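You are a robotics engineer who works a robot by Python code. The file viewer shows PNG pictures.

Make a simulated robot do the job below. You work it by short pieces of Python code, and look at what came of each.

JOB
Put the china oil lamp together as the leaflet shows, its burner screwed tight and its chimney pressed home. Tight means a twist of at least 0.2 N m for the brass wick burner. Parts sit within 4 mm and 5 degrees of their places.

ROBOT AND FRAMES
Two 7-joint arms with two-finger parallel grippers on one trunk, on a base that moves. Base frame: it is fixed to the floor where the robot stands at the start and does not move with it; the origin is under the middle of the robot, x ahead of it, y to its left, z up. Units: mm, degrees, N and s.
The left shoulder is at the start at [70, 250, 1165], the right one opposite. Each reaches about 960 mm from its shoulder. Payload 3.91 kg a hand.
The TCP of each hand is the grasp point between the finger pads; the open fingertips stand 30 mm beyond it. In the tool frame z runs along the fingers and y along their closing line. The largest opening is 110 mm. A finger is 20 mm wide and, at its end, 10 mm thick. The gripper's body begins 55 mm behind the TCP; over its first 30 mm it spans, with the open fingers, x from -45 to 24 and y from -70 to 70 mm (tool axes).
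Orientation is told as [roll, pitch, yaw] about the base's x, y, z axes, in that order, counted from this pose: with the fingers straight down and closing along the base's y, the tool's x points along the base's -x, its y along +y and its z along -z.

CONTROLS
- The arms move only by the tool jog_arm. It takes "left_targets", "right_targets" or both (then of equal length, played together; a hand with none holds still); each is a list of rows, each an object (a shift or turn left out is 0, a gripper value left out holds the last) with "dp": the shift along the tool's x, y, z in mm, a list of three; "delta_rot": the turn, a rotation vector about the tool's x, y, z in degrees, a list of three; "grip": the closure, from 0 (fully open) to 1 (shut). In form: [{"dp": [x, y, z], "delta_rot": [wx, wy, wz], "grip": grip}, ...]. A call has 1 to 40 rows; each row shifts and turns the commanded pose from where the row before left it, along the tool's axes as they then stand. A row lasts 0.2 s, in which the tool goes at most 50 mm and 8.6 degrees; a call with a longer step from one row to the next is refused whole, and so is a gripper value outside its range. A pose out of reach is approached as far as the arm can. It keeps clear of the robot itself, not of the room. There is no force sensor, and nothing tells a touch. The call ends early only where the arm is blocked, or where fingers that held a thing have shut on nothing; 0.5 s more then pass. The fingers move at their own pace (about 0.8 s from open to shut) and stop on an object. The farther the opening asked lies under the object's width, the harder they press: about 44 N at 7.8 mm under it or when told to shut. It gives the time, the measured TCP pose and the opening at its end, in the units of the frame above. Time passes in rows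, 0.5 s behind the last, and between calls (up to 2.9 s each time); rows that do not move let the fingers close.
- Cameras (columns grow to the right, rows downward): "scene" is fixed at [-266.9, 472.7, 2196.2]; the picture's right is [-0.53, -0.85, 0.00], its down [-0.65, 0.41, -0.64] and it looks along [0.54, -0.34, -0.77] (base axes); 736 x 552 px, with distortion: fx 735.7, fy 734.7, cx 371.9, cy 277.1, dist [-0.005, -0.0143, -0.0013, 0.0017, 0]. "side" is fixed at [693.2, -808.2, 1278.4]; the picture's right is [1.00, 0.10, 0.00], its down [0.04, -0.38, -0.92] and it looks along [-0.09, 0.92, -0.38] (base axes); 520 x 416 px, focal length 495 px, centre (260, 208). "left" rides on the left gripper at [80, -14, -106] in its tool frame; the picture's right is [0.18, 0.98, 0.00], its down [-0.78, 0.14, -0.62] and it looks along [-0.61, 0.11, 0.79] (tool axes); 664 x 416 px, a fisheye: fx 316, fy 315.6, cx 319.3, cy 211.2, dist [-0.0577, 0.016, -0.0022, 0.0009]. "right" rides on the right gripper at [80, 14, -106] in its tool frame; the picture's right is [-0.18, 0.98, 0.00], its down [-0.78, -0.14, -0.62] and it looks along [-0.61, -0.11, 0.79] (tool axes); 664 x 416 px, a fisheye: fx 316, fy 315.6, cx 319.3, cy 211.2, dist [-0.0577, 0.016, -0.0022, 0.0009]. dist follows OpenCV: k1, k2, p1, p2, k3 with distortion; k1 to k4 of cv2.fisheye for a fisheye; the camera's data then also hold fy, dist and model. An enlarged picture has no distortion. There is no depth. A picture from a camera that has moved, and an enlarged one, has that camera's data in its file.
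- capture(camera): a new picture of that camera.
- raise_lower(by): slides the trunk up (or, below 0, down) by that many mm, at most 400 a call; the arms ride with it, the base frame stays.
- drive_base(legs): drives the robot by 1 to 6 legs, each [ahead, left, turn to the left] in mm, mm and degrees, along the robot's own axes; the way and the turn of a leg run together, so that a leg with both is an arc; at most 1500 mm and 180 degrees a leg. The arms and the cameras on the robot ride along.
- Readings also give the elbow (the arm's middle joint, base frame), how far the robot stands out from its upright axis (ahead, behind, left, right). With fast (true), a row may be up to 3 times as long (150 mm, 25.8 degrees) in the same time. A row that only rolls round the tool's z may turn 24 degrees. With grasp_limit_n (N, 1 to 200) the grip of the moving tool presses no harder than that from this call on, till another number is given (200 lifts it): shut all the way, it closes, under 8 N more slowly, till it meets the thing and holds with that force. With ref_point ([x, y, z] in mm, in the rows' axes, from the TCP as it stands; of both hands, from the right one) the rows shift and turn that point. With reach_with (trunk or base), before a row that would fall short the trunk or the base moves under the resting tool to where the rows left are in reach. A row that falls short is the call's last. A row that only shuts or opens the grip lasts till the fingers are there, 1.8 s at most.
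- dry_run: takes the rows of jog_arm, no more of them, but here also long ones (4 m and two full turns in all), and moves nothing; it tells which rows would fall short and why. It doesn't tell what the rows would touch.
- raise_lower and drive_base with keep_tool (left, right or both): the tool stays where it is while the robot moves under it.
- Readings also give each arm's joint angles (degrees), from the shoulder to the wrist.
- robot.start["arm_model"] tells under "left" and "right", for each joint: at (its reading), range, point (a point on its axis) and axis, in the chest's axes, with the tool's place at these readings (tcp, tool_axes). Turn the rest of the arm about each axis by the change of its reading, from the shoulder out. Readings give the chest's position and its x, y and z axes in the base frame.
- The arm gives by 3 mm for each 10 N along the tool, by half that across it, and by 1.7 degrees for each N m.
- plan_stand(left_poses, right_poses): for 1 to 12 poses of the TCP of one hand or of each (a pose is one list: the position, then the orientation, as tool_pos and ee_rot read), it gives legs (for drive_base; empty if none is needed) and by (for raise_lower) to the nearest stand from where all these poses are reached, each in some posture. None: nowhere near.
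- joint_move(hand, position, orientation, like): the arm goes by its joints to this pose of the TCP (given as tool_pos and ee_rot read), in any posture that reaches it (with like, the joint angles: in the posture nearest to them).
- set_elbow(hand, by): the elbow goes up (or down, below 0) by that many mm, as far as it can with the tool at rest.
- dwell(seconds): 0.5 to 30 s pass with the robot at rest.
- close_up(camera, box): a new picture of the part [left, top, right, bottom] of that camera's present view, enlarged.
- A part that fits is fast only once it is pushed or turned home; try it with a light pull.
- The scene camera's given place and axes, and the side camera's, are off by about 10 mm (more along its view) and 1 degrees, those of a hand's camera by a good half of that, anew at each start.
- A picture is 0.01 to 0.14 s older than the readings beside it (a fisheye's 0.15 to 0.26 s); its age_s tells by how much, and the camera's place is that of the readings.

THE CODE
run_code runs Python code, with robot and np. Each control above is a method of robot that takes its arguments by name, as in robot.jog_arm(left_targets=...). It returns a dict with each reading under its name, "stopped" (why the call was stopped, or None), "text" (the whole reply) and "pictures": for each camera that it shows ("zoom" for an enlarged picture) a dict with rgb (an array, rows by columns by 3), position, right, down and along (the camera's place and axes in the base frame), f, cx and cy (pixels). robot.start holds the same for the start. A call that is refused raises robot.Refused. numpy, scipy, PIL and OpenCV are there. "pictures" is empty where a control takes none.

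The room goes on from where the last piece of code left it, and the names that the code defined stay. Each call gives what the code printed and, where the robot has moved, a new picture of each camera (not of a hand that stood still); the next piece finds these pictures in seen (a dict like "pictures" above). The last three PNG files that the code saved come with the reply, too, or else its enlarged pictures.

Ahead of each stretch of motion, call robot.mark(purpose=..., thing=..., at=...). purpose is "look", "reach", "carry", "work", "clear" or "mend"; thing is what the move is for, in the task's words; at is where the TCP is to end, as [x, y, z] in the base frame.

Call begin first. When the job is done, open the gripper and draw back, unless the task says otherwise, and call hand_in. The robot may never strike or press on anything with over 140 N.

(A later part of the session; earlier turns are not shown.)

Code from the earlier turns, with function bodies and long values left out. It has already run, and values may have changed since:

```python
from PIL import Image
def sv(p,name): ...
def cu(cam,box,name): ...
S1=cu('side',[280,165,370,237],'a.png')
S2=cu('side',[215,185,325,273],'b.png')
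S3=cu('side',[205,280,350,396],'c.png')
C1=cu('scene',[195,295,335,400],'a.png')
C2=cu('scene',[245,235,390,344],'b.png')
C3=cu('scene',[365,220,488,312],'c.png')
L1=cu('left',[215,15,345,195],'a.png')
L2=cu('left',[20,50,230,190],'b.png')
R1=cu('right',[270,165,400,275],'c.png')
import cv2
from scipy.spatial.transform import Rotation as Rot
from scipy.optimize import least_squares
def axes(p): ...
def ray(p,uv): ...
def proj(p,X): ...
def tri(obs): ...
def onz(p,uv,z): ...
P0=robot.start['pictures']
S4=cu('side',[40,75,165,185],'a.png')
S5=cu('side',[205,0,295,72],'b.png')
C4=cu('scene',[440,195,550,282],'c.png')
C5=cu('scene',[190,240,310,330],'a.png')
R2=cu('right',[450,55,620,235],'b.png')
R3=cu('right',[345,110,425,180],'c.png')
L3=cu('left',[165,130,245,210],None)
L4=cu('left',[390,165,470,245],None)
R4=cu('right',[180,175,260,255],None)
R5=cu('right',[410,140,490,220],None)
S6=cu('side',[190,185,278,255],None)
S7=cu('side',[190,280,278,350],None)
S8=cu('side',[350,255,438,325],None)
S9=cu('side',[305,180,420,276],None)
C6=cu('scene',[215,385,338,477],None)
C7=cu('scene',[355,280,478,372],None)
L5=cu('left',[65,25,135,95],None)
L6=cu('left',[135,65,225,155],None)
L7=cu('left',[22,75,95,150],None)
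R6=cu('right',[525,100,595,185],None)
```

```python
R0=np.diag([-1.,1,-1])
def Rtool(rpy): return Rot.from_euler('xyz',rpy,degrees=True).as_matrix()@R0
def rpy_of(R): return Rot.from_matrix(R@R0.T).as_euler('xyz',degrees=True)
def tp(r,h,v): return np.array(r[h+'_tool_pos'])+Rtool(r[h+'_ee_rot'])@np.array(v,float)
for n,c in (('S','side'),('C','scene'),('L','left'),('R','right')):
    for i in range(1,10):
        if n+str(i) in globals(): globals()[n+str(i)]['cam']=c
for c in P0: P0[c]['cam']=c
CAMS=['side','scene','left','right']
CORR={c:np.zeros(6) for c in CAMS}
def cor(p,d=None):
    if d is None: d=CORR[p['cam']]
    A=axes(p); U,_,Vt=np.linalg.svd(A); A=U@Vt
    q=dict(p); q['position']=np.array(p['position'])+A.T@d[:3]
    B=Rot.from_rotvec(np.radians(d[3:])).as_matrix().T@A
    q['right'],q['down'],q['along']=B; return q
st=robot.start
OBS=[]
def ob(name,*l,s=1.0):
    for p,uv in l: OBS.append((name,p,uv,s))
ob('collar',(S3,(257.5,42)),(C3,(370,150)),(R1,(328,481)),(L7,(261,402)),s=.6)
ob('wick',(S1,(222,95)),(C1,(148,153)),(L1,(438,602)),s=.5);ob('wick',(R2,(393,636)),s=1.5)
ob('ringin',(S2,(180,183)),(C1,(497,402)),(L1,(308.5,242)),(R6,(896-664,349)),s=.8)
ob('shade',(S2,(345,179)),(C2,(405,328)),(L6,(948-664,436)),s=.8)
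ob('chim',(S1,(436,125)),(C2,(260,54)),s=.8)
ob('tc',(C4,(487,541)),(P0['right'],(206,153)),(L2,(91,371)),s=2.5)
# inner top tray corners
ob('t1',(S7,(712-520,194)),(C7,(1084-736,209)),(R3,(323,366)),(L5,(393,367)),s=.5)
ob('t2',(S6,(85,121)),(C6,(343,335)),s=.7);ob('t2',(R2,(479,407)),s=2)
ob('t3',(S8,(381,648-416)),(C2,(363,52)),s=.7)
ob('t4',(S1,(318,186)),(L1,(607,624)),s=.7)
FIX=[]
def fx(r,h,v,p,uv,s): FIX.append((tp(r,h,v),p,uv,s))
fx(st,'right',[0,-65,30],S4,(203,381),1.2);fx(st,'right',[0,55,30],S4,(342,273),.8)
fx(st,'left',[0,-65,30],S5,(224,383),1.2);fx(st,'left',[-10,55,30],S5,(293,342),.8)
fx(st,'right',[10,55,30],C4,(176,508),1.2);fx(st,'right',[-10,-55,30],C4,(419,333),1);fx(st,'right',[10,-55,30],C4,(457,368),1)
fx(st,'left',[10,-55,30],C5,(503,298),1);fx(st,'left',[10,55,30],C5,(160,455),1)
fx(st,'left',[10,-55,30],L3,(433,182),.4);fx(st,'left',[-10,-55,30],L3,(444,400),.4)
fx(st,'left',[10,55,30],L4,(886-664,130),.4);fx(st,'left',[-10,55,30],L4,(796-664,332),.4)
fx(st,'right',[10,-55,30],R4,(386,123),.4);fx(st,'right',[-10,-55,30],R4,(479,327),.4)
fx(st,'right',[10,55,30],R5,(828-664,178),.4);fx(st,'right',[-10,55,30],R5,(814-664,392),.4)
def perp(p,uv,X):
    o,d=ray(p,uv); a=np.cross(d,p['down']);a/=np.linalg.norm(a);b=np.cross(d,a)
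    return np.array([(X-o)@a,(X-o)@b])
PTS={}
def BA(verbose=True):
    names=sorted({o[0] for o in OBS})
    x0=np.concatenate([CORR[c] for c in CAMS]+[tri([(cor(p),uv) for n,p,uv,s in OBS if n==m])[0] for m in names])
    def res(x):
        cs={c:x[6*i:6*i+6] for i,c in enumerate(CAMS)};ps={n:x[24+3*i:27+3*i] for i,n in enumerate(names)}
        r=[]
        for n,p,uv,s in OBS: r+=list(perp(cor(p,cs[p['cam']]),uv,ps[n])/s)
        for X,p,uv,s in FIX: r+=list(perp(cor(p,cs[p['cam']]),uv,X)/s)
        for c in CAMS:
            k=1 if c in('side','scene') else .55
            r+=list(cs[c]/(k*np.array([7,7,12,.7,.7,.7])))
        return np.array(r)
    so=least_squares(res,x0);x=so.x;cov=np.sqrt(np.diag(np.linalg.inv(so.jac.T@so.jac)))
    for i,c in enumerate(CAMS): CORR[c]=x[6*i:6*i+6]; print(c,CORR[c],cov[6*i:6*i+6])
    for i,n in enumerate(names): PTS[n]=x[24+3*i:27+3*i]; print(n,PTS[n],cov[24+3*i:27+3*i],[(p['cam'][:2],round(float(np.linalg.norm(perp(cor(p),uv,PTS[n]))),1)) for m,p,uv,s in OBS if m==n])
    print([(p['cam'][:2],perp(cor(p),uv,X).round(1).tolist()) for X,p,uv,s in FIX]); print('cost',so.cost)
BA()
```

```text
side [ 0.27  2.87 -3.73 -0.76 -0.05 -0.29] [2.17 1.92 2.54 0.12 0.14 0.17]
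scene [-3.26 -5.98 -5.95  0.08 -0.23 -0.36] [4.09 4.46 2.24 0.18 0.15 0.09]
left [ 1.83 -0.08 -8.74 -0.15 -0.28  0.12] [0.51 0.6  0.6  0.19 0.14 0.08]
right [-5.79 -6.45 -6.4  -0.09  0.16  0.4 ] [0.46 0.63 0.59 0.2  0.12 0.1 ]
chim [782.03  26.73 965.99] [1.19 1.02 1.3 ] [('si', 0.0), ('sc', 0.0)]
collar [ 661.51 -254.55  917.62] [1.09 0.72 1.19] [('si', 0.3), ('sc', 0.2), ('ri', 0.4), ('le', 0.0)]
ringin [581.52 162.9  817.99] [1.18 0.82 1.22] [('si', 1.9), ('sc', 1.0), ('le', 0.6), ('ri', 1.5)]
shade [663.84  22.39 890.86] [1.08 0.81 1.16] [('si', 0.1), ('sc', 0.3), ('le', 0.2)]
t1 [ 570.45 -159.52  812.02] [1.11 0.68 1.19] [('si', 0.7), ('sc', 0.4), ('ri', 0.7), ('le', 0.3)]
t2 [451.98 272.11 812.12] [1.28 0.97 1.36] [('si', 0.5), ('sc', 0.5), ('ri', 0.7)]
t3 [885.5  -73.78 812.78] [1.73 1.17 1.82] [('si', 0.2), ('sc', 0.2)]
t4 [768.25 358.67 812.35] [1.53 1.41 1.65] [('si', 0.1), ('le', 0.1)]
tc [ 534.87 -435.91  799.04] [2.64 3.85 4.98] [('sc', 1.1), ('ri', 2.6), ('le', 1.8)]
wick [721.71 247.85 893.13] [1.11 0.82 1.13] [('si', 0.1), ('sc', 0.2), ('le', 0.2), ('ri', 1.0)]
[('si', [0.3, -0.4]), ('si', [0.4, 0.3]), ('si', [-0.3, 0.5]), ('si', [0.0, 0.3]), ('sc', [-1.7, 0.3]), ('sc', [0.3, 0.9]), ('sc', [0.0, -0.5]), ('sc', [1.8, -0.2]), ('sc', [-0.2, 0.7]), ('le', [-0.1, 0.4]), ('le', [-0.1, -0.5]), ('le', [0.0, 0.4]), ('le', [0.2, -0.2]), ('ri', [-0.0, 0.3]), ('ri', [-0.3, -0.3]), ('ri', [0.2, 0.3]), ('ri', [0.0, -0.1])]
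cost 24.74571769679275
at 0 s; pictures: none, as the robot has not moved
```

```python
def rz(p,uv,c):
    o,d=ray(cor(p),uv); t=((np.array(c[:2])-o[:2])@d[:2])/(d[:2]@d[:2]); X=o+t*d
    return round(float(np.hypot(*(X[:2]-c[:2]))),1),round(float(X[2]),1)
def zat(p,uv,c,r,near=True):
    o,d=ray(cor(p),uv); a=d[:2]@d[:2]; b=2*(o[:2]-c[:2])@d[:2]; cc=((o[:2]-c[:2])**2).sum()-r*r
    t=(-b+(-1 if near else 1)*np.sqrt(b*b-4*a*cc))/(2*a); return (o+t*d).round(1)
B=PTS['wick'];F=PTS['collar'];G=PTS['ringin'];H=PTS['shade'];K=PTS['chim']
print('burner')
for n,uv in dict(cupL=(160,107),cupR=(283,107),inL=(169,107),inR=(275,107),flL=(145,151),flR=(293,153),knL=(167,190),knR=(267,192),holdL=(162,295),holdR=(262,297)).items(): print(n,rz(S1,uv,B))
print('cup top',zat(S1,(221,128),B,23.9),'flange top',zat(S1,(220,171),B,23.9),zat(S1,(219,178),B,29),'fl bot',zat(S1,(219,185),B,29),'knurl bot',zat(S1,(215,214),B,20),'holder bot',zat(S1,(212,318),B,20))
print('fount')
for n,uv in dict(cL=(209,43),cR=(306,43),iL=(227,43),iR=(289,43),bL=(96,155),bR=(416,155),fL=(121,295),fR=(386,295)).items(): print(n,rz(S3,uv,F))
print('collar bot',zat(S3,(257,96),F,18),'foot bot',zat(S3,(253,392),F,55))
print('ring')
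for n,uv in dict(oL=(42,141),oR=(318,141),iL=(116,186),iR=(243,186)).items(): print(n,rz(S2,uv,G))
for n,uv in dict(oL=(342,372),oR=(645,368),iL=(427,402),iR=(568,402),hL=(439,402),hR=(556,402),sL=(368,385),sR=(618,380)).items(): print(n,rz(C1,uv,G))
print('shade')
for n,uv in dict(nL=(274,179),nR=(417,179),iL=(282,179),iR=(409,179),bL=(184,320),bR=(501,320),fL=(195,380),fR=(489,380)).items(): print(n,rz(S2,uv,H))
print('neck bot',zat(S2,(344,249),H,28))
print('chim')
for n,uv in dict(tL=(710,443),tR=(790,443),nL=(703,560),nR=(780,560),bL=(663,690),bR=(797,690),fL=(678,750),fR=(771,755),gL=(677,783),gR=(769,788)).items(): print(n,rz(S9,(uv[0]-520,uv[1]-416),K))
print(zat(S9,(722-520,808-416),K,20))
print('knob',tri([(cor(S1),(238,204)),(cor(L1),(384,572))]), zat(S1,(238,204),B,30))
```

```text
burner
cupL (23.9, 887.0)
cupR (23.9, 889.4)
inL (20.4, 887.1)
inR (20.8, 889.2)
flL (29.0, 868.3)
flR (28.9, 870.5)
knL (19.7, 852.0)
knR (19.8, 853.3)
holdL (19.7, 806.2)
holdR (20.3, 807.8)
cup top [721.4 224.  888.2] flange top [721.9 224.  870.5] [721.5 218.9 869.5] fl bot [721.7 218.9 866.6] knurl bot [721.  227.9 850.8] holder bot [722.  227.9 806.2]
fount
cL (17.7, 917.2)
cR (18.0, 918.4)
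iL (11.1, 917.2)
iR (11.8, 918.0)
bL (60.2, 870.1)
bR (60.6, 874.4)
fL (51.6, 802.6)
fR (52.5, 807.0)
collar bot [ 662.9 -272.5  906.5] foot bot [ 665.9 -309.4  803. ]
ring
oL (62.2, 843.0)
oR (64.3, 842.8)
iL (28.6, 818.7)
iR (30.2, 818.6)
oL (61.1, 864.6)
oR (63.5, 829.7)
iL (29.2, 826.8)
iR (29.5, 808.4)
hL (24.3, 824.8)
hR (24.4, 809.5)
sL (51.8, 850.1)
sR (51.6, 821.8)
shade
nL (27.9, 890.3)
nR (28.1, 892.2)
iL (24.8, 890.3)
iR (25.0, 892.0)
bL (63.3, 828.2)
bR (63.9, 833.2)
fL (58.9, 800.4)
fR (60.6, 805.4)
neck bot [665.2  -5.6 874.1]
chim
tL (16.1, 965.6)
tR (16.2, 968.2)
nL (15.2, 912.8)
nR (16.6, 915.8)
bL (27.9, 850.1)
bR (28.8, 856.3)
fL (19.6, 821.2)
fR (20.5, 823.4)
gL (18.9, 804.7)
gR (21.0, 807.0)
[781.4   6.7 805.6]
knob (array([729.  , 218.09, 859.15]), [0.4, 0.4]) [729.4 218.8 859.1]
at 0 s; pictures: none, as the robot has not moved
```

```python
sil=[(S3,[(205,36),(180,44),(160,55),(140,67),(125,81),(112,99),(103,120),(97,145),(97,168),(103,197),(115,219),(135,243),(160,261),(190,275),(225,283),(262,286),(300,281),(335,271),(365,254),(385,236),(403,210),(413,180),(416,155),(413,128),(402,103),(388,82),(370,66),(345,52),(320,40)]),
(R1,[(122,372),(125,410),(138,445),(160,473),(200,505),(260,532),(330,541),(400,529),(460,497),(500,449),(520,400),(523,365),(515,320),(497,280),(470,247),(420,211),(370,195),(320,190),(260,197),(210,220),(165,256),(135,305)])]
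for p,l in sil:
    out=[]
    for z in range(826,912,4):
        out.append((z,round(min(np.hypot(*(onz(cor(p),uv,z)[:2]-F[:2])) for uv in l),1)))
    print(out)
def circ(c,r,z,n=120):
    t=np.linspace(0,2*np.pi,n,endpoint=False); return np.c_[c[0]+r*np.cos(t),c[1]+r*np.sin(t),np.full(n,z)]
def over(p,cs,scale=1,n=60):
    im=np.array(Image.fromarray(p['rgb']).resize((int(p['rgb'].shape[1]*scale),int(p['rgb'].shape[0]*scale)),Image.BICUBIC))
    cols=[(255,0,0),(0,255,0),(0,255,255),(255,0,255),(255,255,0),(255,255,255)]
    for i,(c,r,z) in enumerate(cs):
        for u,v in proj(cor(p),circ(c,r,z,n)):
            if abs(u)<5000 and abs(v)<5000: cv2.circle(im,(int(round(u*scale*16)),int(round(v*scale*16))),16,cols[i%6],-1,cv2.LINE_AA,4)
    return im
def fitc(obs,x0,fix={}):
    # horizontal circle through picked edge points
    def full(x):
        x=x.copy()
        for k,v in fix.items(): x[k]=v
        return x
    def res(x):
        x=full(x); r=[]
        for p,l in obs:
            q=cor(p); C=circ(x[:2],x[3],x[2],720); uv=proj(q,C)
            sc=((x[:3]-q['position'])@q['along'])/q['f']
            for a in l:
                i=np.argmin(((uv-a)**2).sum(1)); t=uv[(i+1)%720]-uv[i-1]; t/=np.linalg.norm(t)
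                r.append((t[0]*(a[1]-uv[i][1])-t[1]*(a[0]-uv[i][0]))*sc)
        return np.array(r)
    so=least_squares(res,np.array(x0,float),diff_step=None,loss='soft_l1',f_scale=.3); return full(so.x),float(np.sqrt((so.fun**2).mean()))
print('blue line',fitc([(S3,[(262,194),(200,186),(150,165),(122,135),(117,110),(330,184),(375,160),(397,128)]),(R1,[(320,274),(260,284),(200,313),(160,360),(145,410),(400,286),(460,320),(497,370),(505,405)])],[*F[:2],885,55]))
print('ring hub out',fitc([(L1,[(246,232),(302,171),(371,250),(316,311),(262,188),(354,198),(262,283),(356,294)]),(C1,[(427,402),(568,402),(497,342),(497,462)]),(S2,[(180,167),(116,186),(243,186)]),(S6,[(375,211)])],[*G,29]))
print('ring hub in',fitc([(L1,[(258,233),(303,184),(359,249),(314,299)]),(C1,[(439,402),(556,402),(497,352),(497,452)]),(S2,[(180,171)]),(S6,[(375,216)])],[*G,24]))
print('ring rim',fitc([(L1,[(158,222),(282,86),(441,262),(316,396),(195,125),(400,143),(200,339),(405,357)]),(C1,[(342,372),(645,368),(497,241),(493,497)]),(S2,[(42,141),(318,141),(180,86),(180,202)])],[*G[:2],843,63]))
for a,b in (((243,239),(188,244)),((341,181),(356,146)),((346,304),(364,354))):
    A_=onz(cor(L1),a,815)-G;B_=onz(cor(L1),b,830)-G; print(np.degrees(np.arctan2(A_[1],A_[0])),np.degrees(np.arctan2(B_[1],B_[0])),A_,B_)
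```

```text
[(826, np.float64(24.9)), (830, np.float64(29.6)), (834, np.float64(34.3)), (838, np.float64(39.0)), (842, np.float64(43.7)), (846, np.float64(48.2)), (850, np.float64(52.6)), (854, np.float64(56.2)), (858, np.float64(58.4)), (862, np.float64(59.7)), (866, np.float64(60.0)), (870, np.float64(60.1)), (874, np.float64(59.7)), (878, np.float64(58.3)), (882, np.float64(56.9)), (886, np.float64(54.2)), (890, np.float64(49.8)), (894, np.float64(45.4)), (898, np.float64(39.8)), (902, np.float64(34.5)), (906, np.float64(29.5)), (910, np.float64(25.1))]
[(826, np.float64(35.1)), (830, np.float64(37.9)), (834, np.float64(40.6)), (838, np.float64(43.4)), (842, np.float64(46.1)), (846, np.float64(48.9)), (850, np.float64(51.6)), (854, np.float64(54.2)), (858, np.float64(56.6)), (862, np.float64(58.0)), (866, np.float64(59.0)), (870, np.float64(59.5)), (874, np.float64(59.7)), (878, np.float64(59.3)), (882, np.float64(58.4)), (886, np.float64(55.7)), (890, np.float64(52.6)), (894, np.float64(48.9)), (898, np.float64(45.0)), (902, np.float64(40.8)), (906, np.float64(36.4)), (910, np.float64(32.1))]
blue line (array([ 662.27, -255.24,  890.02,   52.45]), 0.46674708690163863)
ring hub out (array([583.31, 162.25, 814.38,  30.14]), 0.47681272629886523)
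ring hub in (array([583.06, 162.41, 814.51,  24.78]), 0.45803086787471675)
ring rim (array([582.89, 162.34, 841.54,  63.64]), 0.48272012187669705)
-80.89537742704373 -81.34983987495791 [  5.07 -31.66  -2.99] [  8.17 -53.72  12.01]
155.6686526385525 156.4561746831217 [-27.1   12.25  -2.99] [-43.97  19.16  12.01]
36.59610195856028 35.72024710870128 [25.71 19.09 -2.99] [43.43 31.23 12.01]
at 0 s; pictures: none, as the robot has not moved
```

```python
AM=st['arm_model']
def fk(h,q):
    m=AM[h]; R=np.eye(3); t=np.zeros(3); pts=[]
    for i in range(7):
        a=np.array(m['axis'][i]);a=a/np.linalg.norm(a);p=np.array(m['point'][i]); pts.append(R@p+t)
        Ri=Rot.from_rotvec(a*np.radians(q[i]-m['at'][i])).as_matrix()
        t=t+R@(p-Ri@p); R=R@Ri
    return R@np.array(m['tcp'])+t,R@np.array(m['tool_axes']).T,pts
def ik(h,P,R,chest,q0,hd=0):
    Rc=Rot.from_euler('z',hd,degrees=True).as_matrix()
    P=Rc.T@(np.array(P)-chest);R=Rc.T@R; rg=np.array(AM[h]['range']); q0=np.clip(q0,rg[:,0]+1,rg[:,1]-1)
    def res(q):
        p,r,_=fk(h,q); return np.r_[p-P,300*Rot.from_matrix(r@R.T).as_rotvec(),.01*(q-q0)]
    so=least_squares(res,q0,bounds=(rg[:,0],rg[:,1])); return so.x,round(float(np.linalg.norm(so.fun[:6])),1),Rc@fk(h,so.x)[2][3]+chest
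def Rdown(yaw): return Rtool([0,0,yaw])
def Rside(az,tilt=0):
    a,t=np.radians([az,tilt]); z=np.array([np.cos(a)*np.cos(t),np.sin(a)*np.cos(t),-np.sin(t)]); x=np.array([np.cos(a)*np.sin(t),np.sin(a)*np.sin(t),np.cos(t)])
    return np.c_[x,np.cross(z,x),z]
print(rpy_of(Rside(30,5)))
LP=[[722,248,902,0,0,0],[661,-254,968,0,0,0],[661,-254,1215,0,0,-40],[782,27,975,0,0,0],[782,27,1160,0,0,0],[583,162,838,0,0,0],[664,22,906,0,0,0]]
print(robot.plan_stand(left_poses=LP,right_poses=[[644,-264,899,*rpy_of(Rside(30,5))]]))
for ch in ([4,0,1165],[100,-100,1165],[100,-100,1240],[80,-130,1240]):
    print(ch)
    for p in LP: print('  L',p,*ik('left',p[:3],Rtool(p[3:]),np.array(ch),np.array(AM['left']['at'])))
    for az in (20,45,70):
      for q0 in ([20,20,-20,100,0,0,90],[20,20,-20,100,0,0,-90],[40,50,-50,110,-70,30,75]):
        R=Rside(az,5);print('  R',az,*ik('right',np.array([661,-254,899])-20*R[:,2],R,np.array(ch),np.array(q0,float)))
```

```text
[   0.   85. -150.]
{'stopped': None, 'text': 'legs: [[150.0, -150.0, 0.0]]\nby: 0.0', 'legs': [[150.0, -150.0, 0.0]], 'by': 0.0, 'pictures': {}}
[4, 0, 1165]
  L [722, 248, 902, 0, 0, 0] [  79.1    32.72  -82.21   69.26  -99.08   88.65 -143.96] 0.0 [ 411.29  449.65 1103.87]
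  L [661, -254, 968, 0, 0, 0] [  89.01  -23.    -89.98   35.05  -90.82   86.87 -121.95] 26.9 [ 429.95   75.45 1160.74]
  L [661, -254, 1215, 0, 0, -40] [ 112.11  -23.    -89.98   29.84  -72.17   98.1  -165.09] 51.2 [ 402.97   75.46 1302.5 ]
  L [782, 27, 975, 0, 0, 0] [  87.82   -0.7   -83.67   34.98  -96.33   92.03 -144.55] 0.0 [ 469.14  225.37 1154.11]
  L [782, 27, 1160, 0, 0, 0] [ 103.21   -9.97  -81.38   14.52  -92.68  104.35 -154.85] 0.0 [ 448.75  161.41 1259.16]
  L [583, 162, 838, 0, 0, 0] [  70.82   36.74  -84.59   97.39 -105.8    85.99 -119.52] 0.0 [ 384.58  473.43 1059.34]
  L [664, 22, 906, 0, 0, 0] [  79.43   14.19  -84.03   73.69 -100.58   90.41 -121.06] 0.0 [ 456.22  328.86 1097.03]
  R 20 [  4.6    9.48   4.36 110.49  46.28 -36.76 147.71] 0.0 [ 122.65 -317.26  774.4 ]
  R 20 [  16.1    48.18  -34.16  110.47  -15.24  -19.8  -115.87] 0.0 [ 162.74 -540.48  906.21]
  R 20 [   8.24   36.44  -18.64  110.49 -164.     19.92   21.83] 0.0 [ 136.24 -482.34  846.34]
  R 45 [ 10.75  22.22   2.46  99.1   87.05 -49.85 121.98] 0.0 [ 159.61 -401.93  806.19]
  R 45 [ 28.3   57.07 -45.74  99.08 -23.82  13.68 -97.96] 0.0 [ 191.36 -577.86  970.65]
  R 45 [  49.9    63.15  -76.     99.09 -141.32  -15.57   28.42] 0.0 [ 224.57 -598.01 1042.32]
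  R 70 [ 22.83  20.53   5.46  81.43  99.03 -80.42 107.9 ] 0.0 [ 234.36 -391.92  829.33]
  R 70 [ 35.6   50.81 -43.82  81.41 -32.74  51.25 -92.57] 0.0 [ 235.48 -551.17  960.39]
  R 70 [ 24.23  35.93 -14.58  81.41 -60.88  64.68 -77.81] 0.0 [ 222.49 -480.51  876.05]
[100, -100, 1165]
  L [722, 248, 902, 0, 0, 0] [  75.91   52.82  -80.85   90.76  -98.36   88.15 -142.6 ] 0.0 [ 416.24  456.88 1106.89]
  L [661, -254, 968, 0, 0, 0] [  84.19   -4.09  -83.68   73.98  -97.24   94.89 -102.56] 0.0 [ 561.46  101.79 1129.  ]
  L [661, -254, 1215, 0, 0, -40] [ 105.2    -8.43  -72.82   61.41  -83.11  110.07 -146.63] 0.0 [ 542.74   72.58 1275.74]
  L [782, 27, 975, 0, 0, 0] [  84.03   24.99  -80.63   76.8   -96.68   95.53 -128.94] 0.0 [ 534.92  301.19 1131.66]
  L [782, 27, 1160, 0, 0, 0] [  98.35   21.55  -75.44   69.68  -88.47  109.33 -130.59] 0.0 [ 539.74  279.04 1227.02]
  L [583, 162, 838, 0, 0, 0] [  67.6    56.41  -85.18  116.55 -107.11   83.26 -119.37] 0.0 [ 386.45  472.29 1077.29]
  L [664, 22, 906, 0, 0, 0] [  75.79   33.5   -82.12  101.38 -101.4    92.33 -113.17] 0.0 [ 500.47  354.38 1084.91]
  R 20 [ -8.92  -5.72  -0.74 125.46  32.12 -38.7  145.99] 0.0 [ 125.14 -309.74  769.19]
  R 20 [   5.54   38.51  -35.11  125.45  -23.54  -33.53 -123.11] 0.0 [ 213.97 -589.95  848.69]
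  R 20 [  -7.19   11.03  -11.08  125.47 -164.     31.13   -4.99] 0.0 [ 137.32 -422.66  772.79]
  R 45 [ -0.05  29.59 -12.66 118.26  72.3  -30.69 140.74] 0.0 [ 186.12 -543.61  815.67]
  R 45 [  20.74   55.96  -48.46  118.24  -16.24   -5.02 -111.97] 0.0 [ 262.48 -672.98  949.67]
  R 45 [  14.74   52.36  -40.14  118.25 -142.41    6.18   11.17] 0.0 [ 246.03 -658.76  923.67]
  R 70 [  8.51  23.79  -4.93 104.93  99.02 -63.13 115.7 ] 0.0 [ 240.98 -509.68  806.18]
  R 70 [ 28.88  55.21 -49.28 104.91 -33.85  30.7  -91.8 ] 0.0 [ 294.01 -669.75  961.64]
  R 70 [ 11.57  36.9  -17.86 104.91 -68.33  49.26 -68.88] 0.0 [ 250.34 -585.14  852.75]
[100, -100, 1240]
  L [722, 248, 902, 0, 0, 0] [  70.49   51.22  -83.56   87.52 -101.7    80.86 -143.45] 0.0 [ 417.36  449.49 1154.78]
  L [661, -254, 968, 0, 0, 0] [  78.05   -4.18  -86.9    72.57 -102.34   90.23 -103.61] 0.0 [ 554.98  101.09 1160.84]
  L [661, -254, 1215, 0, 0, -40] [  98.66   -6.25  -76.02   68.24  -86.43  105.27 -143.96] 0.0 [ 555.62   87.33 1306.35]
  L [782, 27, 975, 0, 0, 0] [  78.64   24.71  -83.09   75.63 -100.33   89.61 -129.66] 0.0 [ 530.69  299.3  1171.12]
  L [782, 27, 1160, 0, 0, 0] [  92.36   23.65  -77.29   74.34  -91.44  103.87 -129.24] 0.0 [ 539.21  292.73 1261.78]
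  L [583, 162, 838, 0, 0, 0] [  61.66   54.03  -88.57  111.22 -113.53   76.42 -120.18] 0.0 [ 387.24  462.1  1122.66]
  L [664, 22, 906, 0, 0, 0] [  70.11   32.72  -85.34   98.27 -107.21   86.4  -114.59] 0.0 [ 493.14  349.55 1125.2 ]
  R 20 [-12.25   0.21  -4.02 116.33  40.21 -25.11 140.48] 0.0 [ 101.77 -349.92  845.23]
  R 20 [  -2.24   31.47  -30.67  116.32  -33.29  -21.89 -121.25] 0.0 [ 170.5  -550.02  893.73]
  R 20 [ 36.83  51.47 -83.03 116.31 -52.48 -49.56 -73.66] 0.0 [ 326.93 -650.47 1030.79]
  R 45 [ -4.53  21.13  -8.93 109.55  83.83 -33.65 118.23] 0.0 [ 157.15 -491.22  865.97]
  R 45 [  10.8    48.08  -41.93  109.53  -24.62    2.9  -113.18] 0.0 [ 233.15 -638.63  971.4 ]
  R 45 [  14.25   50.38  -47.05  109.54 -138.26   -3.49    2.57] 0.0 [ 245.3  -648.66  986.08]
  R 70 [  5.52  18.21  -2.67  96.62  98.36 -66.97 104.39] 0.0 [ 223.52 -474.03  864.26]
  R 70 [  22.94   49.61  -47.65   96.59  -32.84   35.15 -101.2 ] 0.0 [ 284.31 -644.97  997.22]
  R 70 [  55.29   56.57  -93.87   96.61 -160.98  -32.33   38.97] 0.0 [ 360.1  -672.78 1105.27]
[80, -130, 1240]
  L [722, 248, 902, 0, 0, 0] [  70.96   50.98  -83.19   81.73 -100.6    80.53 -149.08] 0.0 [ 399.27  418.37 1156.55]
  L [661, -254, 968, 0, 0, 0] [  78.14   -0.69  -86.4    73.22 -102.21   90.17 -106.47] 0.0 [ 537.33   95.33 1161.16]
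  L [661, -254, 1215, 0, 0, -40] [  98.27   -2.81  -76.02   68.92  -86.77  105.63 -146.79] 0.0 [ 539.06   81.14 1304.21]
  L [782, 27, 975, 0, 0, 0] [  79.     25.84  -82.96   71.76  -99.92   89.14 -134.61] 0.0 [ 508.18  276.57 1174.03]
  L [782, 27, 1160, 0, 0, 0] [  92.64   24.81  -77.63   70.42  -92.12  103.66 -134.37] 0.0 [ 516.16  270.24 1263.35]
  L [583, 162, 838, 0, 0, 0] [  62.49   55.83  -88.23  107.51 -111.33   75.05 -125.74] 0.0 [ 360.17  439.81 1130.49]
  L [664, 22, 906, 0, 0, 0] [  70.55   35.04  -84.96   95.66 -106.24   85.51 -119.44] 0.0 [ 466.16  333.45 1130.58]
  R 20 [ -9.39  -4.67  -5.04 113.33  36.73 -25.86 139.15] 0.0 [ 101.75 -345.55  844.  ]
  R 20 [   2.41   28.18  -34.32  113.32  -33.46  -24.23 -122.26] 0.0 [ 178.45 -558.87  883.83]
  R 20 [ 41.31  46.63 -86.2  113.31 -49.25 -51.53 -75.08] 0.0 [ 338.25 -656.99 1024.96]
  R 45 [ -0.35  20.35 -13.96 107.16  79.43 -30.56 122.13] 0.0 [ 164.12 -514.49  863.86]
  R 45 [  16.72   45.    -47.29  107.15  -23.74   -0.04 -113.76] 0.0 [ 243.96 -652.34  964.03]
  R 45 [ 27.95  50.27 -63.14 107.14 -86.51  -9.9  -44.38] 0.0 [ 280.67 -676.14 1007.39]
  R 70 [  8.64  15.53  -5.25  94.26  95.47 -65.45 105.07] 0.0 [ 224.68 -485.23  862.39]
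  R 70 [ 27.49  46.09 -51.58  94.24 -34.04  32.93 -99.76] 0.0 [ 290.81 -657.21  990.79]
  R 70 [  57.77   52.05  -95.7    94.25 -158.02  -30.43   37.65] 0.0 [ 366.36 -683.13 1100.2 ]
at 0 s; pictures: scene, side
```

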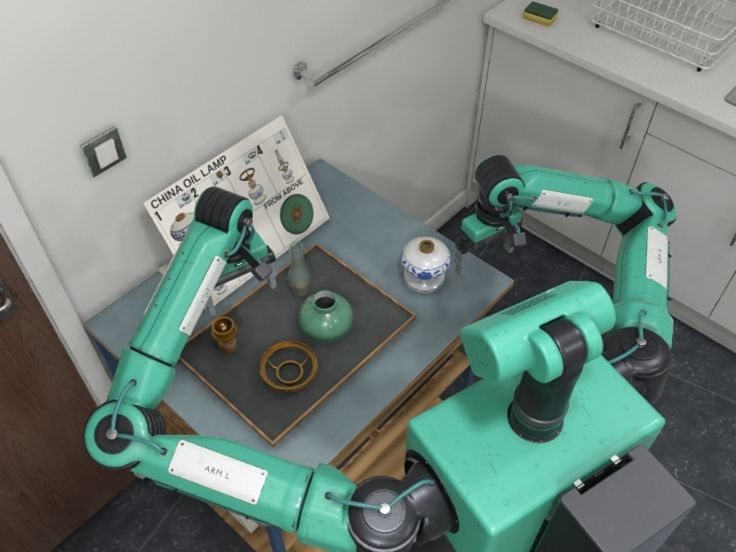

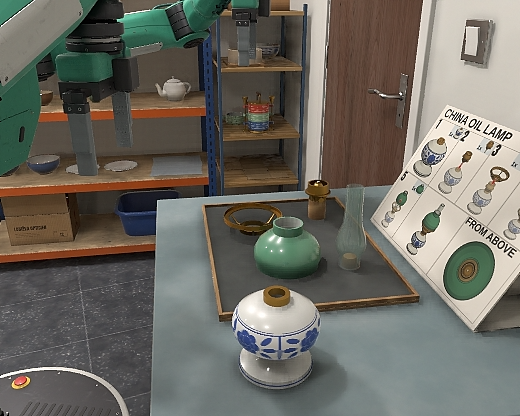

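```python
sc=cor(P0['scene'])
print('counter edge z900',onz(sc,(484,20),900),onz(sc,(735,128),900))
print('cab floor',onz(sc,(610,277),0),onz(sc,(735,355),0))
print('base screws',[tri([(cor(R2),a),(cor(L2),b)]) for a,b in (((14,270),(527,232)),((62,320),(595,278)),((122,327),(660,269)))])
print('base front',onz(cor(R2),(95,350),300),onz(cor(L2),(600,292),300))
for z in (200,450,700): print(z,onz(cor(R2),(215,372),z),onz(cor(R2),(295,358),z))
print('table', onz(cor(R2),(645,205),800),onz(sc,(320,158),800),onz(sc,(85,324),800))
print('leaflet', tri([(sc,(144,204)),(cor(P0['side']),(447,105))]),tri([(sc,(329,217)),(cor(P0['side']),(473,327))]))
```

```text
counter edge z900 [1393.86 -985.84  900.  ] [  585.55 -1242.11   900.  ]
cab floor [  806.52 -1285.65     0.  ] [  299.21 -1410.05     0.  ]
base screws [(array([ 119.38, -223.63,    8.07]), [42.6, 42.6]), (array([ 173.99,  -92.85, -140.6 ]), [1.3, 1.3]), (array([199.93,  84.85,  -1.56]), [41.2, 41.2])]
base front [292.61 -65.8  300.  ] [284.4   14.53 300.  ]
200 [386.46 260.75 200.  ] [395.59 459.84 200.  ]
450 [378.38 142.89 450.  ] [385.28 293.35 450.  ]
700 [370.31  25.02 700.  ] [374.98 126.86 700.  ]
table [320.27 325.74 800.  ] [1187.23 -252.59  800.  ] [964.17 509.45 800.  ]
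leaflet (array([ 987.93,  288.43, 1063.39]), [1.0, 1.0]) (array([ 959.8 , -152.92,  809.23]), [0.3, 0.3])
at 0 s; pictures: none, as the robot has not moved
```

```python
from scipy.spatial.transform import Slerp
LAST=dict(st)
def show(r):
    global LAST
    LAST=r
    print('t',r['time_s'],'stopped',r['stopped'])
    for h in ('left','right'): print(h,r[h+'_tool_pos'],r[h+'_ee_rot'],'open',r[h+'_opening'],'q',r[h+'_joint angles'],'elb',r[h+'_elbow'])
    print('chest',r['chest position'],r['robot x, y, heading'])
    for c,p in r.get('pictures',{}).items(): p['cam']=c
    return r
def cu(cam,box,name=None):
    p=robot.close_up(camera=cam,box=[int(round(b)) for b in box])['pictures']['zoom']; p['cam']=cam
    if name: sv(p,name)
    return p
def cap(cam):
    p=robot.capture(camera=cam)['pictures'][cam]; p['cam']=cam; return p
def look(cam,X,half,name=None):
    p=cap(cam); q=cor(p); u,v=proj(q,X)[0]; Hh,W=p['rgb'].shape[:2]
    s=half*p['f']/np.linalg.norm(np.array(X)-q['position']); sx=s*(W/Hh if cam in('side','scene') else 1)
    return cu(cam,[max(0,u-sx),max(0,v-s),min(W,u+sx),min(Hh,v+s)],name)
robot.mark(purpose='reach',thing='brass wick burner',at=[644,99,1182])
r=show(robot.drive_base(legs=[[80,-140,0]])); print(r['text'])
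```

```text
t 2.1 stopped None
left [644.5, 99.9, 1181.9] [0.0, 0.1, 0.0] open 109.9 q [97.9, 43.7, -68.7, 98.8, -79.5, 115.3, -121.5] elb [449.8, 375.3, 1215.2]
right [525.3, -371.5, 1117.4] [0.1, 0.1, 0.0] open 109.8 q [83.9, 50.8, -57.2, 124.2, -76.8, 115.2, -104.8] elb [415.9, -691.1, 1144.8]
chest [86.5, -138.6, 1165.9] [81.2, -142.0, -0.1]
time_s: 2.1
left_tool_pos: [644.5, 99.9, 1181.9]
left_ee_rot: [0.0, 0.1, 0.0]
left_opening: 109.9
left_joint angles: [97.9, 43.7, -68.7, 98.8, -79.5, 115.3, -121.5]
left_elbow: [449.8, 375.3, 1215.2]
right_tool_pos: [525.3, -371.5, 1117.4]
right_ee_rot: [0.1, 0.1, 0.0]
right_opening: 109.8
right_joint angles: [83.9, 50.8, -57.2, 124.2, -76.8, 115.2, -104.8]
right_elbow: [415.9, -691.1, 1144.8]
trunk travel left (down, up): [-600.0, 340.0]
robot x, y, heading: [81.2, -142.0, -0.1]
stands out: [619.0, 290.0, 596.0, 630.0]
chest position: [86.5, -138.6, 1165.9]
chest axes: [[1.0, 0.0001, -0.0036], [-0.0001, 1.0, -0.0003], [0.0036, 0.0003, 1.0]]
at 2 s; pictures: scene, right, left, side
```

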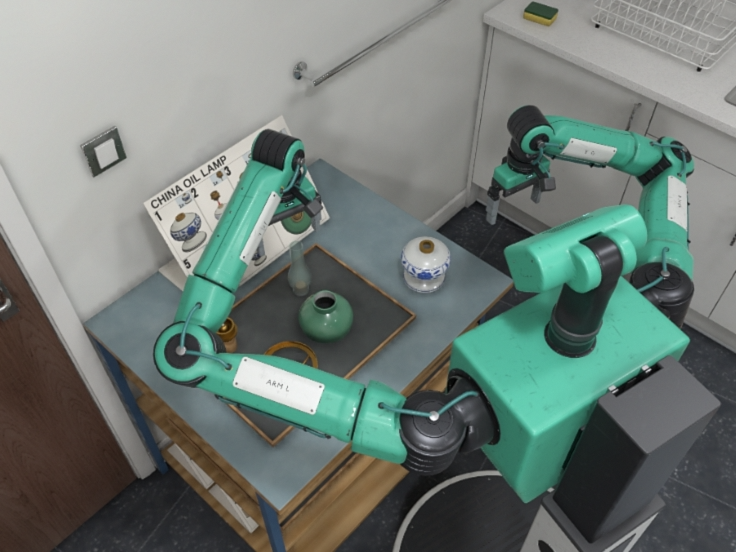

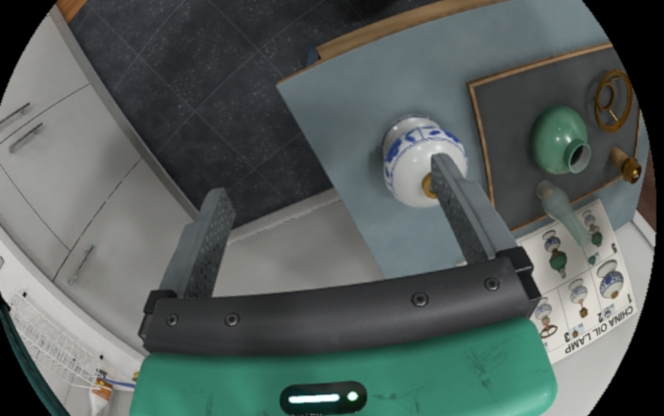

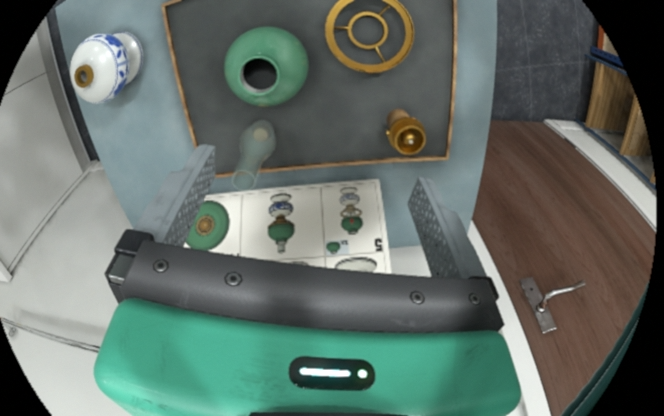

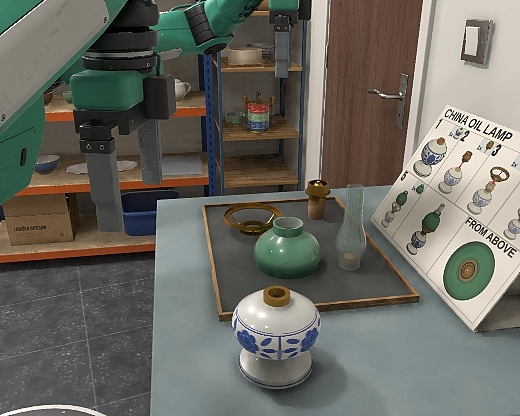

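```python
G=np.array([583.0,162.3,814.4])
a=look('left',[*B[:2],880],45); b=look('left',[*K[:2],900],80); c=look('left',H,50); d=look('left',F,50)
Image.fromarray(np.vstack([np.hstack([over(a,[(B,23.9,888.2),(B,20.6,888.2),(B,29,870)]),over(b,[(K,16,966),(K,20,806)])]),np.hstack([over(c,[(H,28,891),(H,25,891)]),over(d,[(F,17.9,917.6),(F,11.4,917.6)])])])).save('a.png')
CMD={h:[np.array(LAST[h+'_tool_pos'],float),Rtool([0,0,0])] for h in ('left','right')}
def ease(s): return s*s*(3-2*s)
def trap(n,a=.2):
    s=np.linspace(0,1,1001); v=np.minimum(1,np.minimum(s,1-s)/a+.15); c=np.r_[0,np.cumsum((v[1:]+v[:-1])/2)]; c/=c[-1]
    return np.interp(np.arange(1,n+1)/n,s,c)
def smooth_path(pts,rad=40):
    pts=[np.array(p,float) for p in pts]; out=[pts[0]]
    for i in range(1,len(pts)-1):
        a,b,c=pts[i-1:i+2]; la,lc=np.linalg.norm(a-b),np.linalg.norm(c-b); rr=rad[i-1] if hasattr(rad,'__len__') else rad
        ra=min(rr,la*(.95 if i==1 else .5));rc=min(rr,lc*(.95 if i==len(pts)-2 else .5))
        A=b+(a-b)/la*ra;C=b+(c-b)/lc*rc
        out+=[(1-t)**2*A+2*t*(1-t)*b+t*t*C for t in np.linspace(0,1,12)]
    out.append(pts[-1]); return np.array(out)
def poses(h,pts,rv=None,n=None,v=35,w=8.3,rad=40,rspan=(0,1),grip=None,gspan=(0,1)):
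    # pts: way points in base frame; rv: whole turn as a base-frame rotation vector (deg)
    P,R=CMD[h]; path=smooth_path([P]+list(pts),rad); L=np.r_[0,np.cumsum(np.linalg.norm(np.diff(path,axis=0),axis=1))]
    rv=np.zeros(3) if rv is None else np.array(rv,float); ang=np.linalg.norm(rv)
    def gen(n):
        s=trap(n); u=np.clip((np.arange(1,n+1)/n-rspan[0])/(rspan[1]-rspan[0]),0,1); u=np.interp(u,np.linspace(0,1,101),np.r_[0,trap(100,.08)]); return s,u
    if n is None:
        n=1
        while True:
            s,u=gen(n)
            if np.diff(np.r_[0,s]).max()*L[-1]<=v and np.diff(np.r_[0,u]).max()*ang<=w: break
            n+=1
    s,u=gen(n); out=[]
    for i in range(n):
        p=np.array([np.interp(s[i]*L[-1],L,path[:,k]) for k in range(3)])
        out.append([p,Rot.from_rotvec(np.radians(rv*u[i])).as_matrix()@R,grip if (grip is not None and (i+1)/n>gspan[0]) else None])
    return out
def rows(h,ps):
    P,R=CMD[h]; out=[]
    for p,r,g in ps:
        row={'dp':(R.T@(p-P)).round(4).tolist(),'delta_rot':np.degrees(Rot.from_matrix(R.T@r).as_rotvec()).round(5).tolist()}
        if g is not None: row['grip']=float(g)
        out.append(row); P,R=p,r
    return out
def rvto(h,R): return np.degrees(Rot.from_matrix(R@CMD[h][1].T).as_rotvec())
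def gv(op): return 1-op/110
def dry(**kw): print(robot.dry_run(**{h+'_targets':rows(h,ps) for h,ps in kw.items()})['text'])
def go(left=None,right=None,**kw):
    d={h:ps for h,ps in (('left',left),('right',right)) if ps}
    r=robot.jog_arm(**{h+'_targets':rows(h,ps) for h,ps in d.items()},**kw)
    for h,ps in d.items(): CMD[h]=[ps[-1][0].copy(),ps[-1][1].copy()]
    show(r)
    for h in d: print(h,'meas-cmd',np.array(r[h+'_tool_pos'])-CMD[h][0],rvto(h,Rtool(r[h+'_ee_rot'])))
    if r['stopped']: print(r['text'])
    return r
AZ=30; RR=Rside(AZ,0)
lp=poses('left',[[*B[:2],1010],[*B[:2],935]],rv=[0,0,178.5],grip=gv(66),rad=70)
rp=poses('right',[np.array([*F[:2],1000])-125*RR[:,2],np.array([*F[:2],915])-75*RR[:,2]],rv=rvto('right',RR),n=len(lp),rad=70)
print(len(lp),rvto('right',RR)); dry(left=lp,right=rp)
q=np.array(LAST['right_joint angles']);ch=np.array(LAST['chest position'])
for p,R,g in rp[::2]+[rp[-1]]:
    q,e,el=ik('right',p,R,ch,q); print(p,q,e,el,p+R@[80,14,-106])
```

```text
23 [ 110.4    29.58 -110.4 ]
every row is in reach
[ 525.94 -370.26 1114.72] [  82.74   51.62  -57.35  123.53  -76.83  112.95 -104.04] 0.0 [ 413.02 -691.58 1145.1 ] [ 447.53 -357.29 1222.03]
[ 528.83 -364.63 1102.59] [ 78.43  55.14 -55.11 123.19 -74.61 104.16 -97.85] 0.0 [ 391.72 -707.32 1130.04] [ 457.15 -357.62 1215.04]
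[ 533.54 -355.45 1082.78] [ 72.59  58.9  -53.45 123.76 -73.83  93.03 -92.03] 0.0 [ 366.14 -722.7  1112.7 ] [ 467.87 -356.6  1199.05]
[ 538.48 -345.83 1062.04] [ 66.04  62.77 -52.28 124.95 -73.68  80.39 -86.66] 0.0 [ 337.41 -736.94 1098.35] [ 477.36 -356.61 1180.28]
[ 543.9  -336.5  1041.29] [ 59.09  66.44 -51.81 126.48 -74.11  66.39 -81.52] 0.0 [ 308.28 -748.87 1088.16] [ 485.58 -357.75 1159.53]
[ 550.24 -327.76 1020.55] [ 52.07  69.37 -52.21 127.99 -75.44  51.36 -76.1 ] 0.0 [ 282.77 -757.28 1080.92] [ 492.79 -359.61 1136.81]
[ 557.49 -319.62  999.86] [ 45.41  70.99 -53.57 129.23 -78.75  35.84 -69.21] 0.0 [ 264.39 -761.44 1073.22] [ 498.92 -361.55 1112.3 ]
[ 565.65 -312.1   979.27] [ 39.22  70.78 -55.42 129.96 -88.11  20.79 -56.66] 0.0 [ 254.34 -760.79 1060.01] [ 504.04 -362.91 1086.3 ]
[ 574.68 -305.22  958.83] [  19.01   63.26  -39.49  129.97 -112.65   16.44  -32.89] 0.0 [ 229.67 -739.99  990.92] [ 508.33 -363.14 1059.2 ]
[ 584.55 -298.98  938.57] [   2.33   47.39  -23.82  129.13 -128.69   20.2   -22.15] 0.0 [ 182.68 -677.43  890.87] [ 512.04 -361.76 1031.48]
[ 592.79 -294.23  922.41] [  -5.99   30.81  -16.02  128.14 -139.16   22.57  -17.38] 0.0 [ 136.4  -588.63  819.95] [ 513.1  -359.32 1007.53]
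[ 596.56 -292.05  915.  ] [  -9.65   19.93  -12.47  127.69 -145.04   23.37  -15.17] 0.0 [ 109.49 -520.77  790.89] [ 511.76 -357.18  995.  ]
[ 596.56 -292.05  915.  ] [  -9.65   19.93  -12.47  127.69 -145.04   23.37  -15.17] 0.0 [ 109.49 -520.77  790.89] [ 511.76 -357.18  995.  ]
at 2 s; pictures: scene, side, a.png
```

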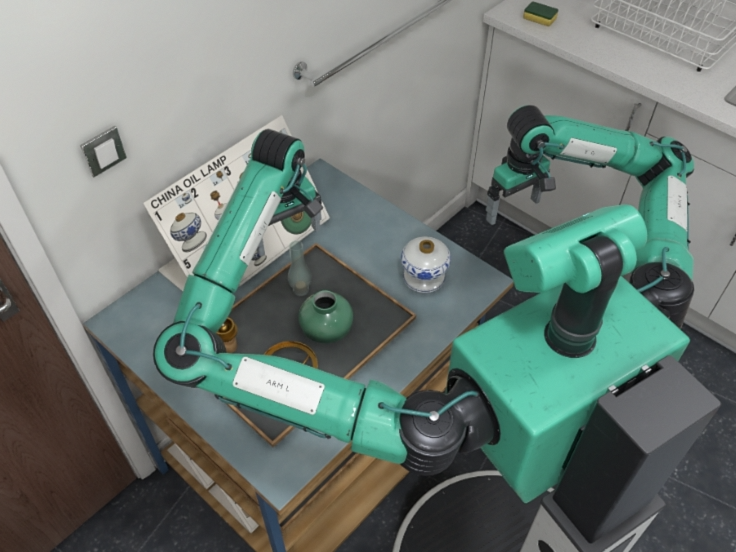

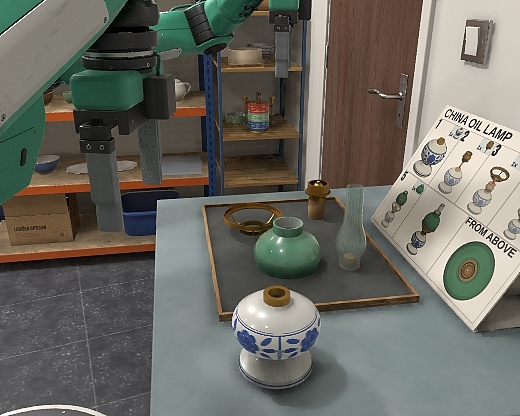

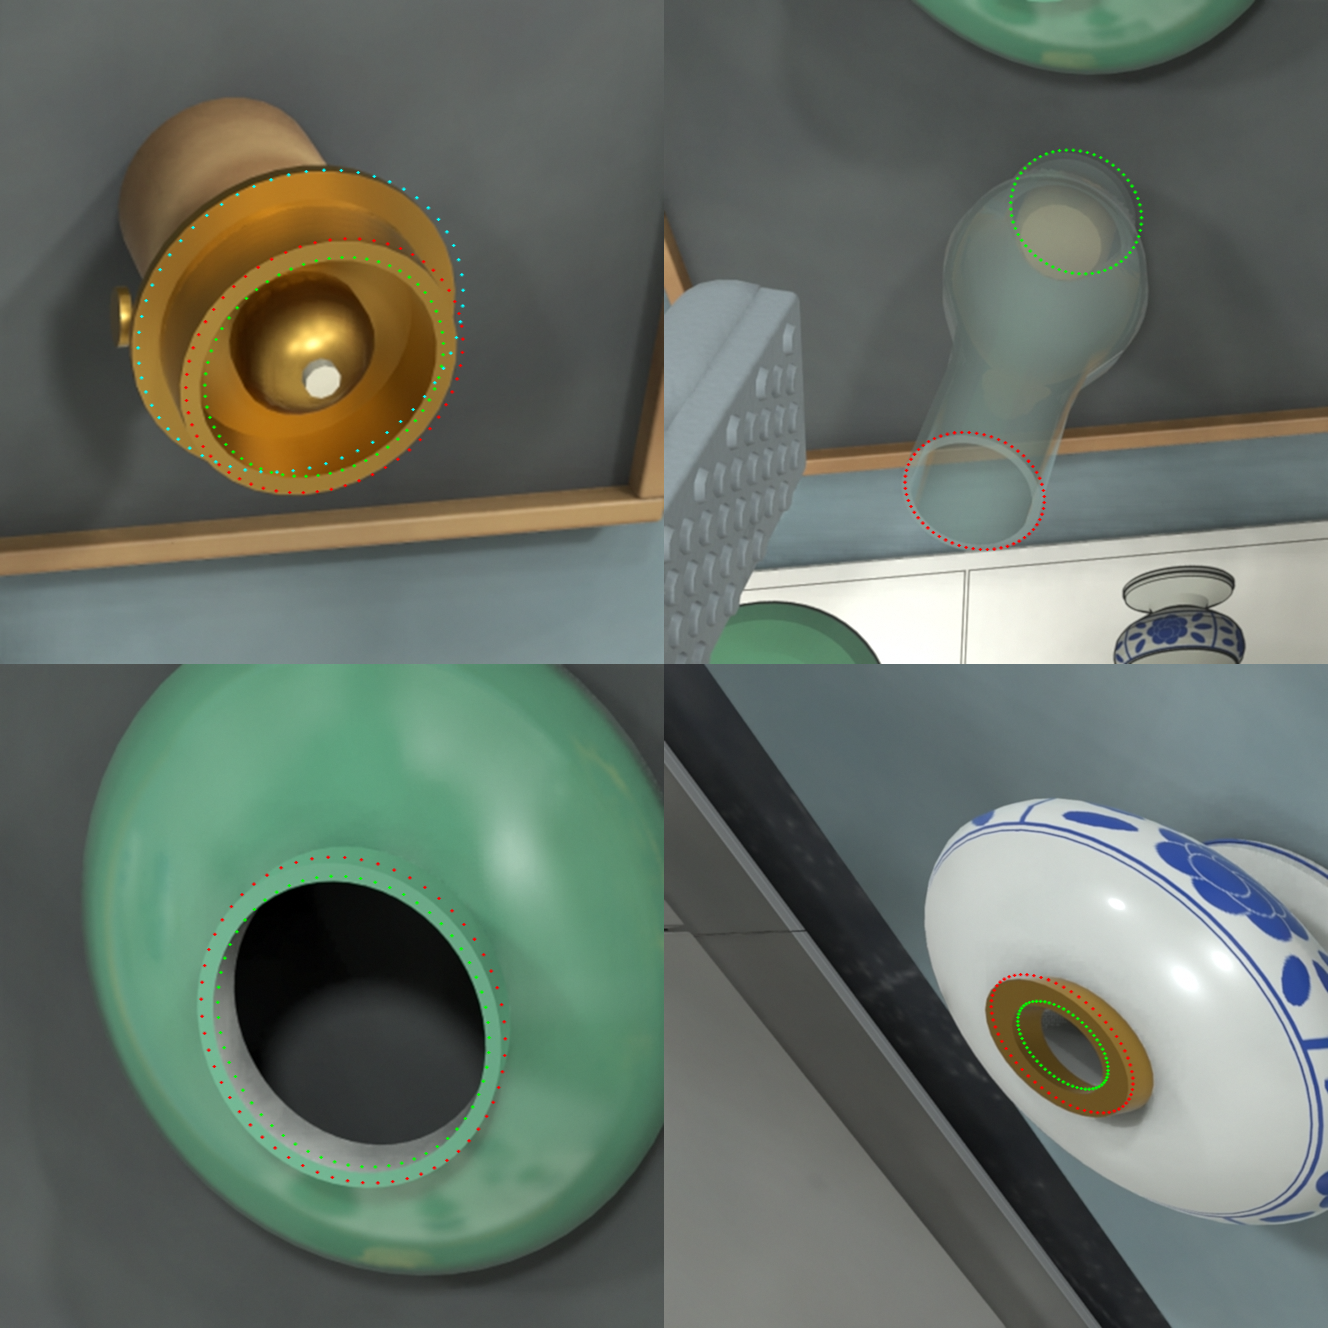

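```python
robot.mark(purpose='reach',thing='brass wick burner',at=lp[-1][0].tolist())
r=go(left=lp,right=rp)
a=look('left',[*B[:2],885],50); b=look('right',[*F[:2],900],70); c=look('side',[*B[:2],900],80)
Image.fromarray(np.hstack([over(a,[(B,23.9,888.2),(B,20.6,888.2),(B,29,870)]),over(b,[(F,17.9,917.6),(F,11.4,917.6),(F,52.4,890)])])).save('a.png'); Image.fromarray(over(c,[],2)).save('b.png')
```

```text
t 7.9 stopped None
left [722.4, 248.0, 936.5] [-0.1, -0.2, 178.7] open 65.3 q [92.9, 54.9, -99.6, 87.5, -88.1, 83.0, 31.1] elb [397.8, 427.4, 1174.4]
right [594.5, -291.9, 916.2] [-47.0, 89.8, 163.0] open 109.8 q [-9.7, 20.6, -12.8, 128.7, -146.9, 23.5, -12.8] elb [109.6, -527.6, 791.6]
chest [85.9, -139.1, 1164.8] [81.2, -141.8, -0.1]
left meas-cmd [0.69 0.15 1.5 ] [0.1 0.2 0.2]
right meas-cmd [-2.06  0.15  1.2 ] [0.06 0.19 0.  ]
at 8 s; pictures: scene, right, left, side, a.png, b.png
```

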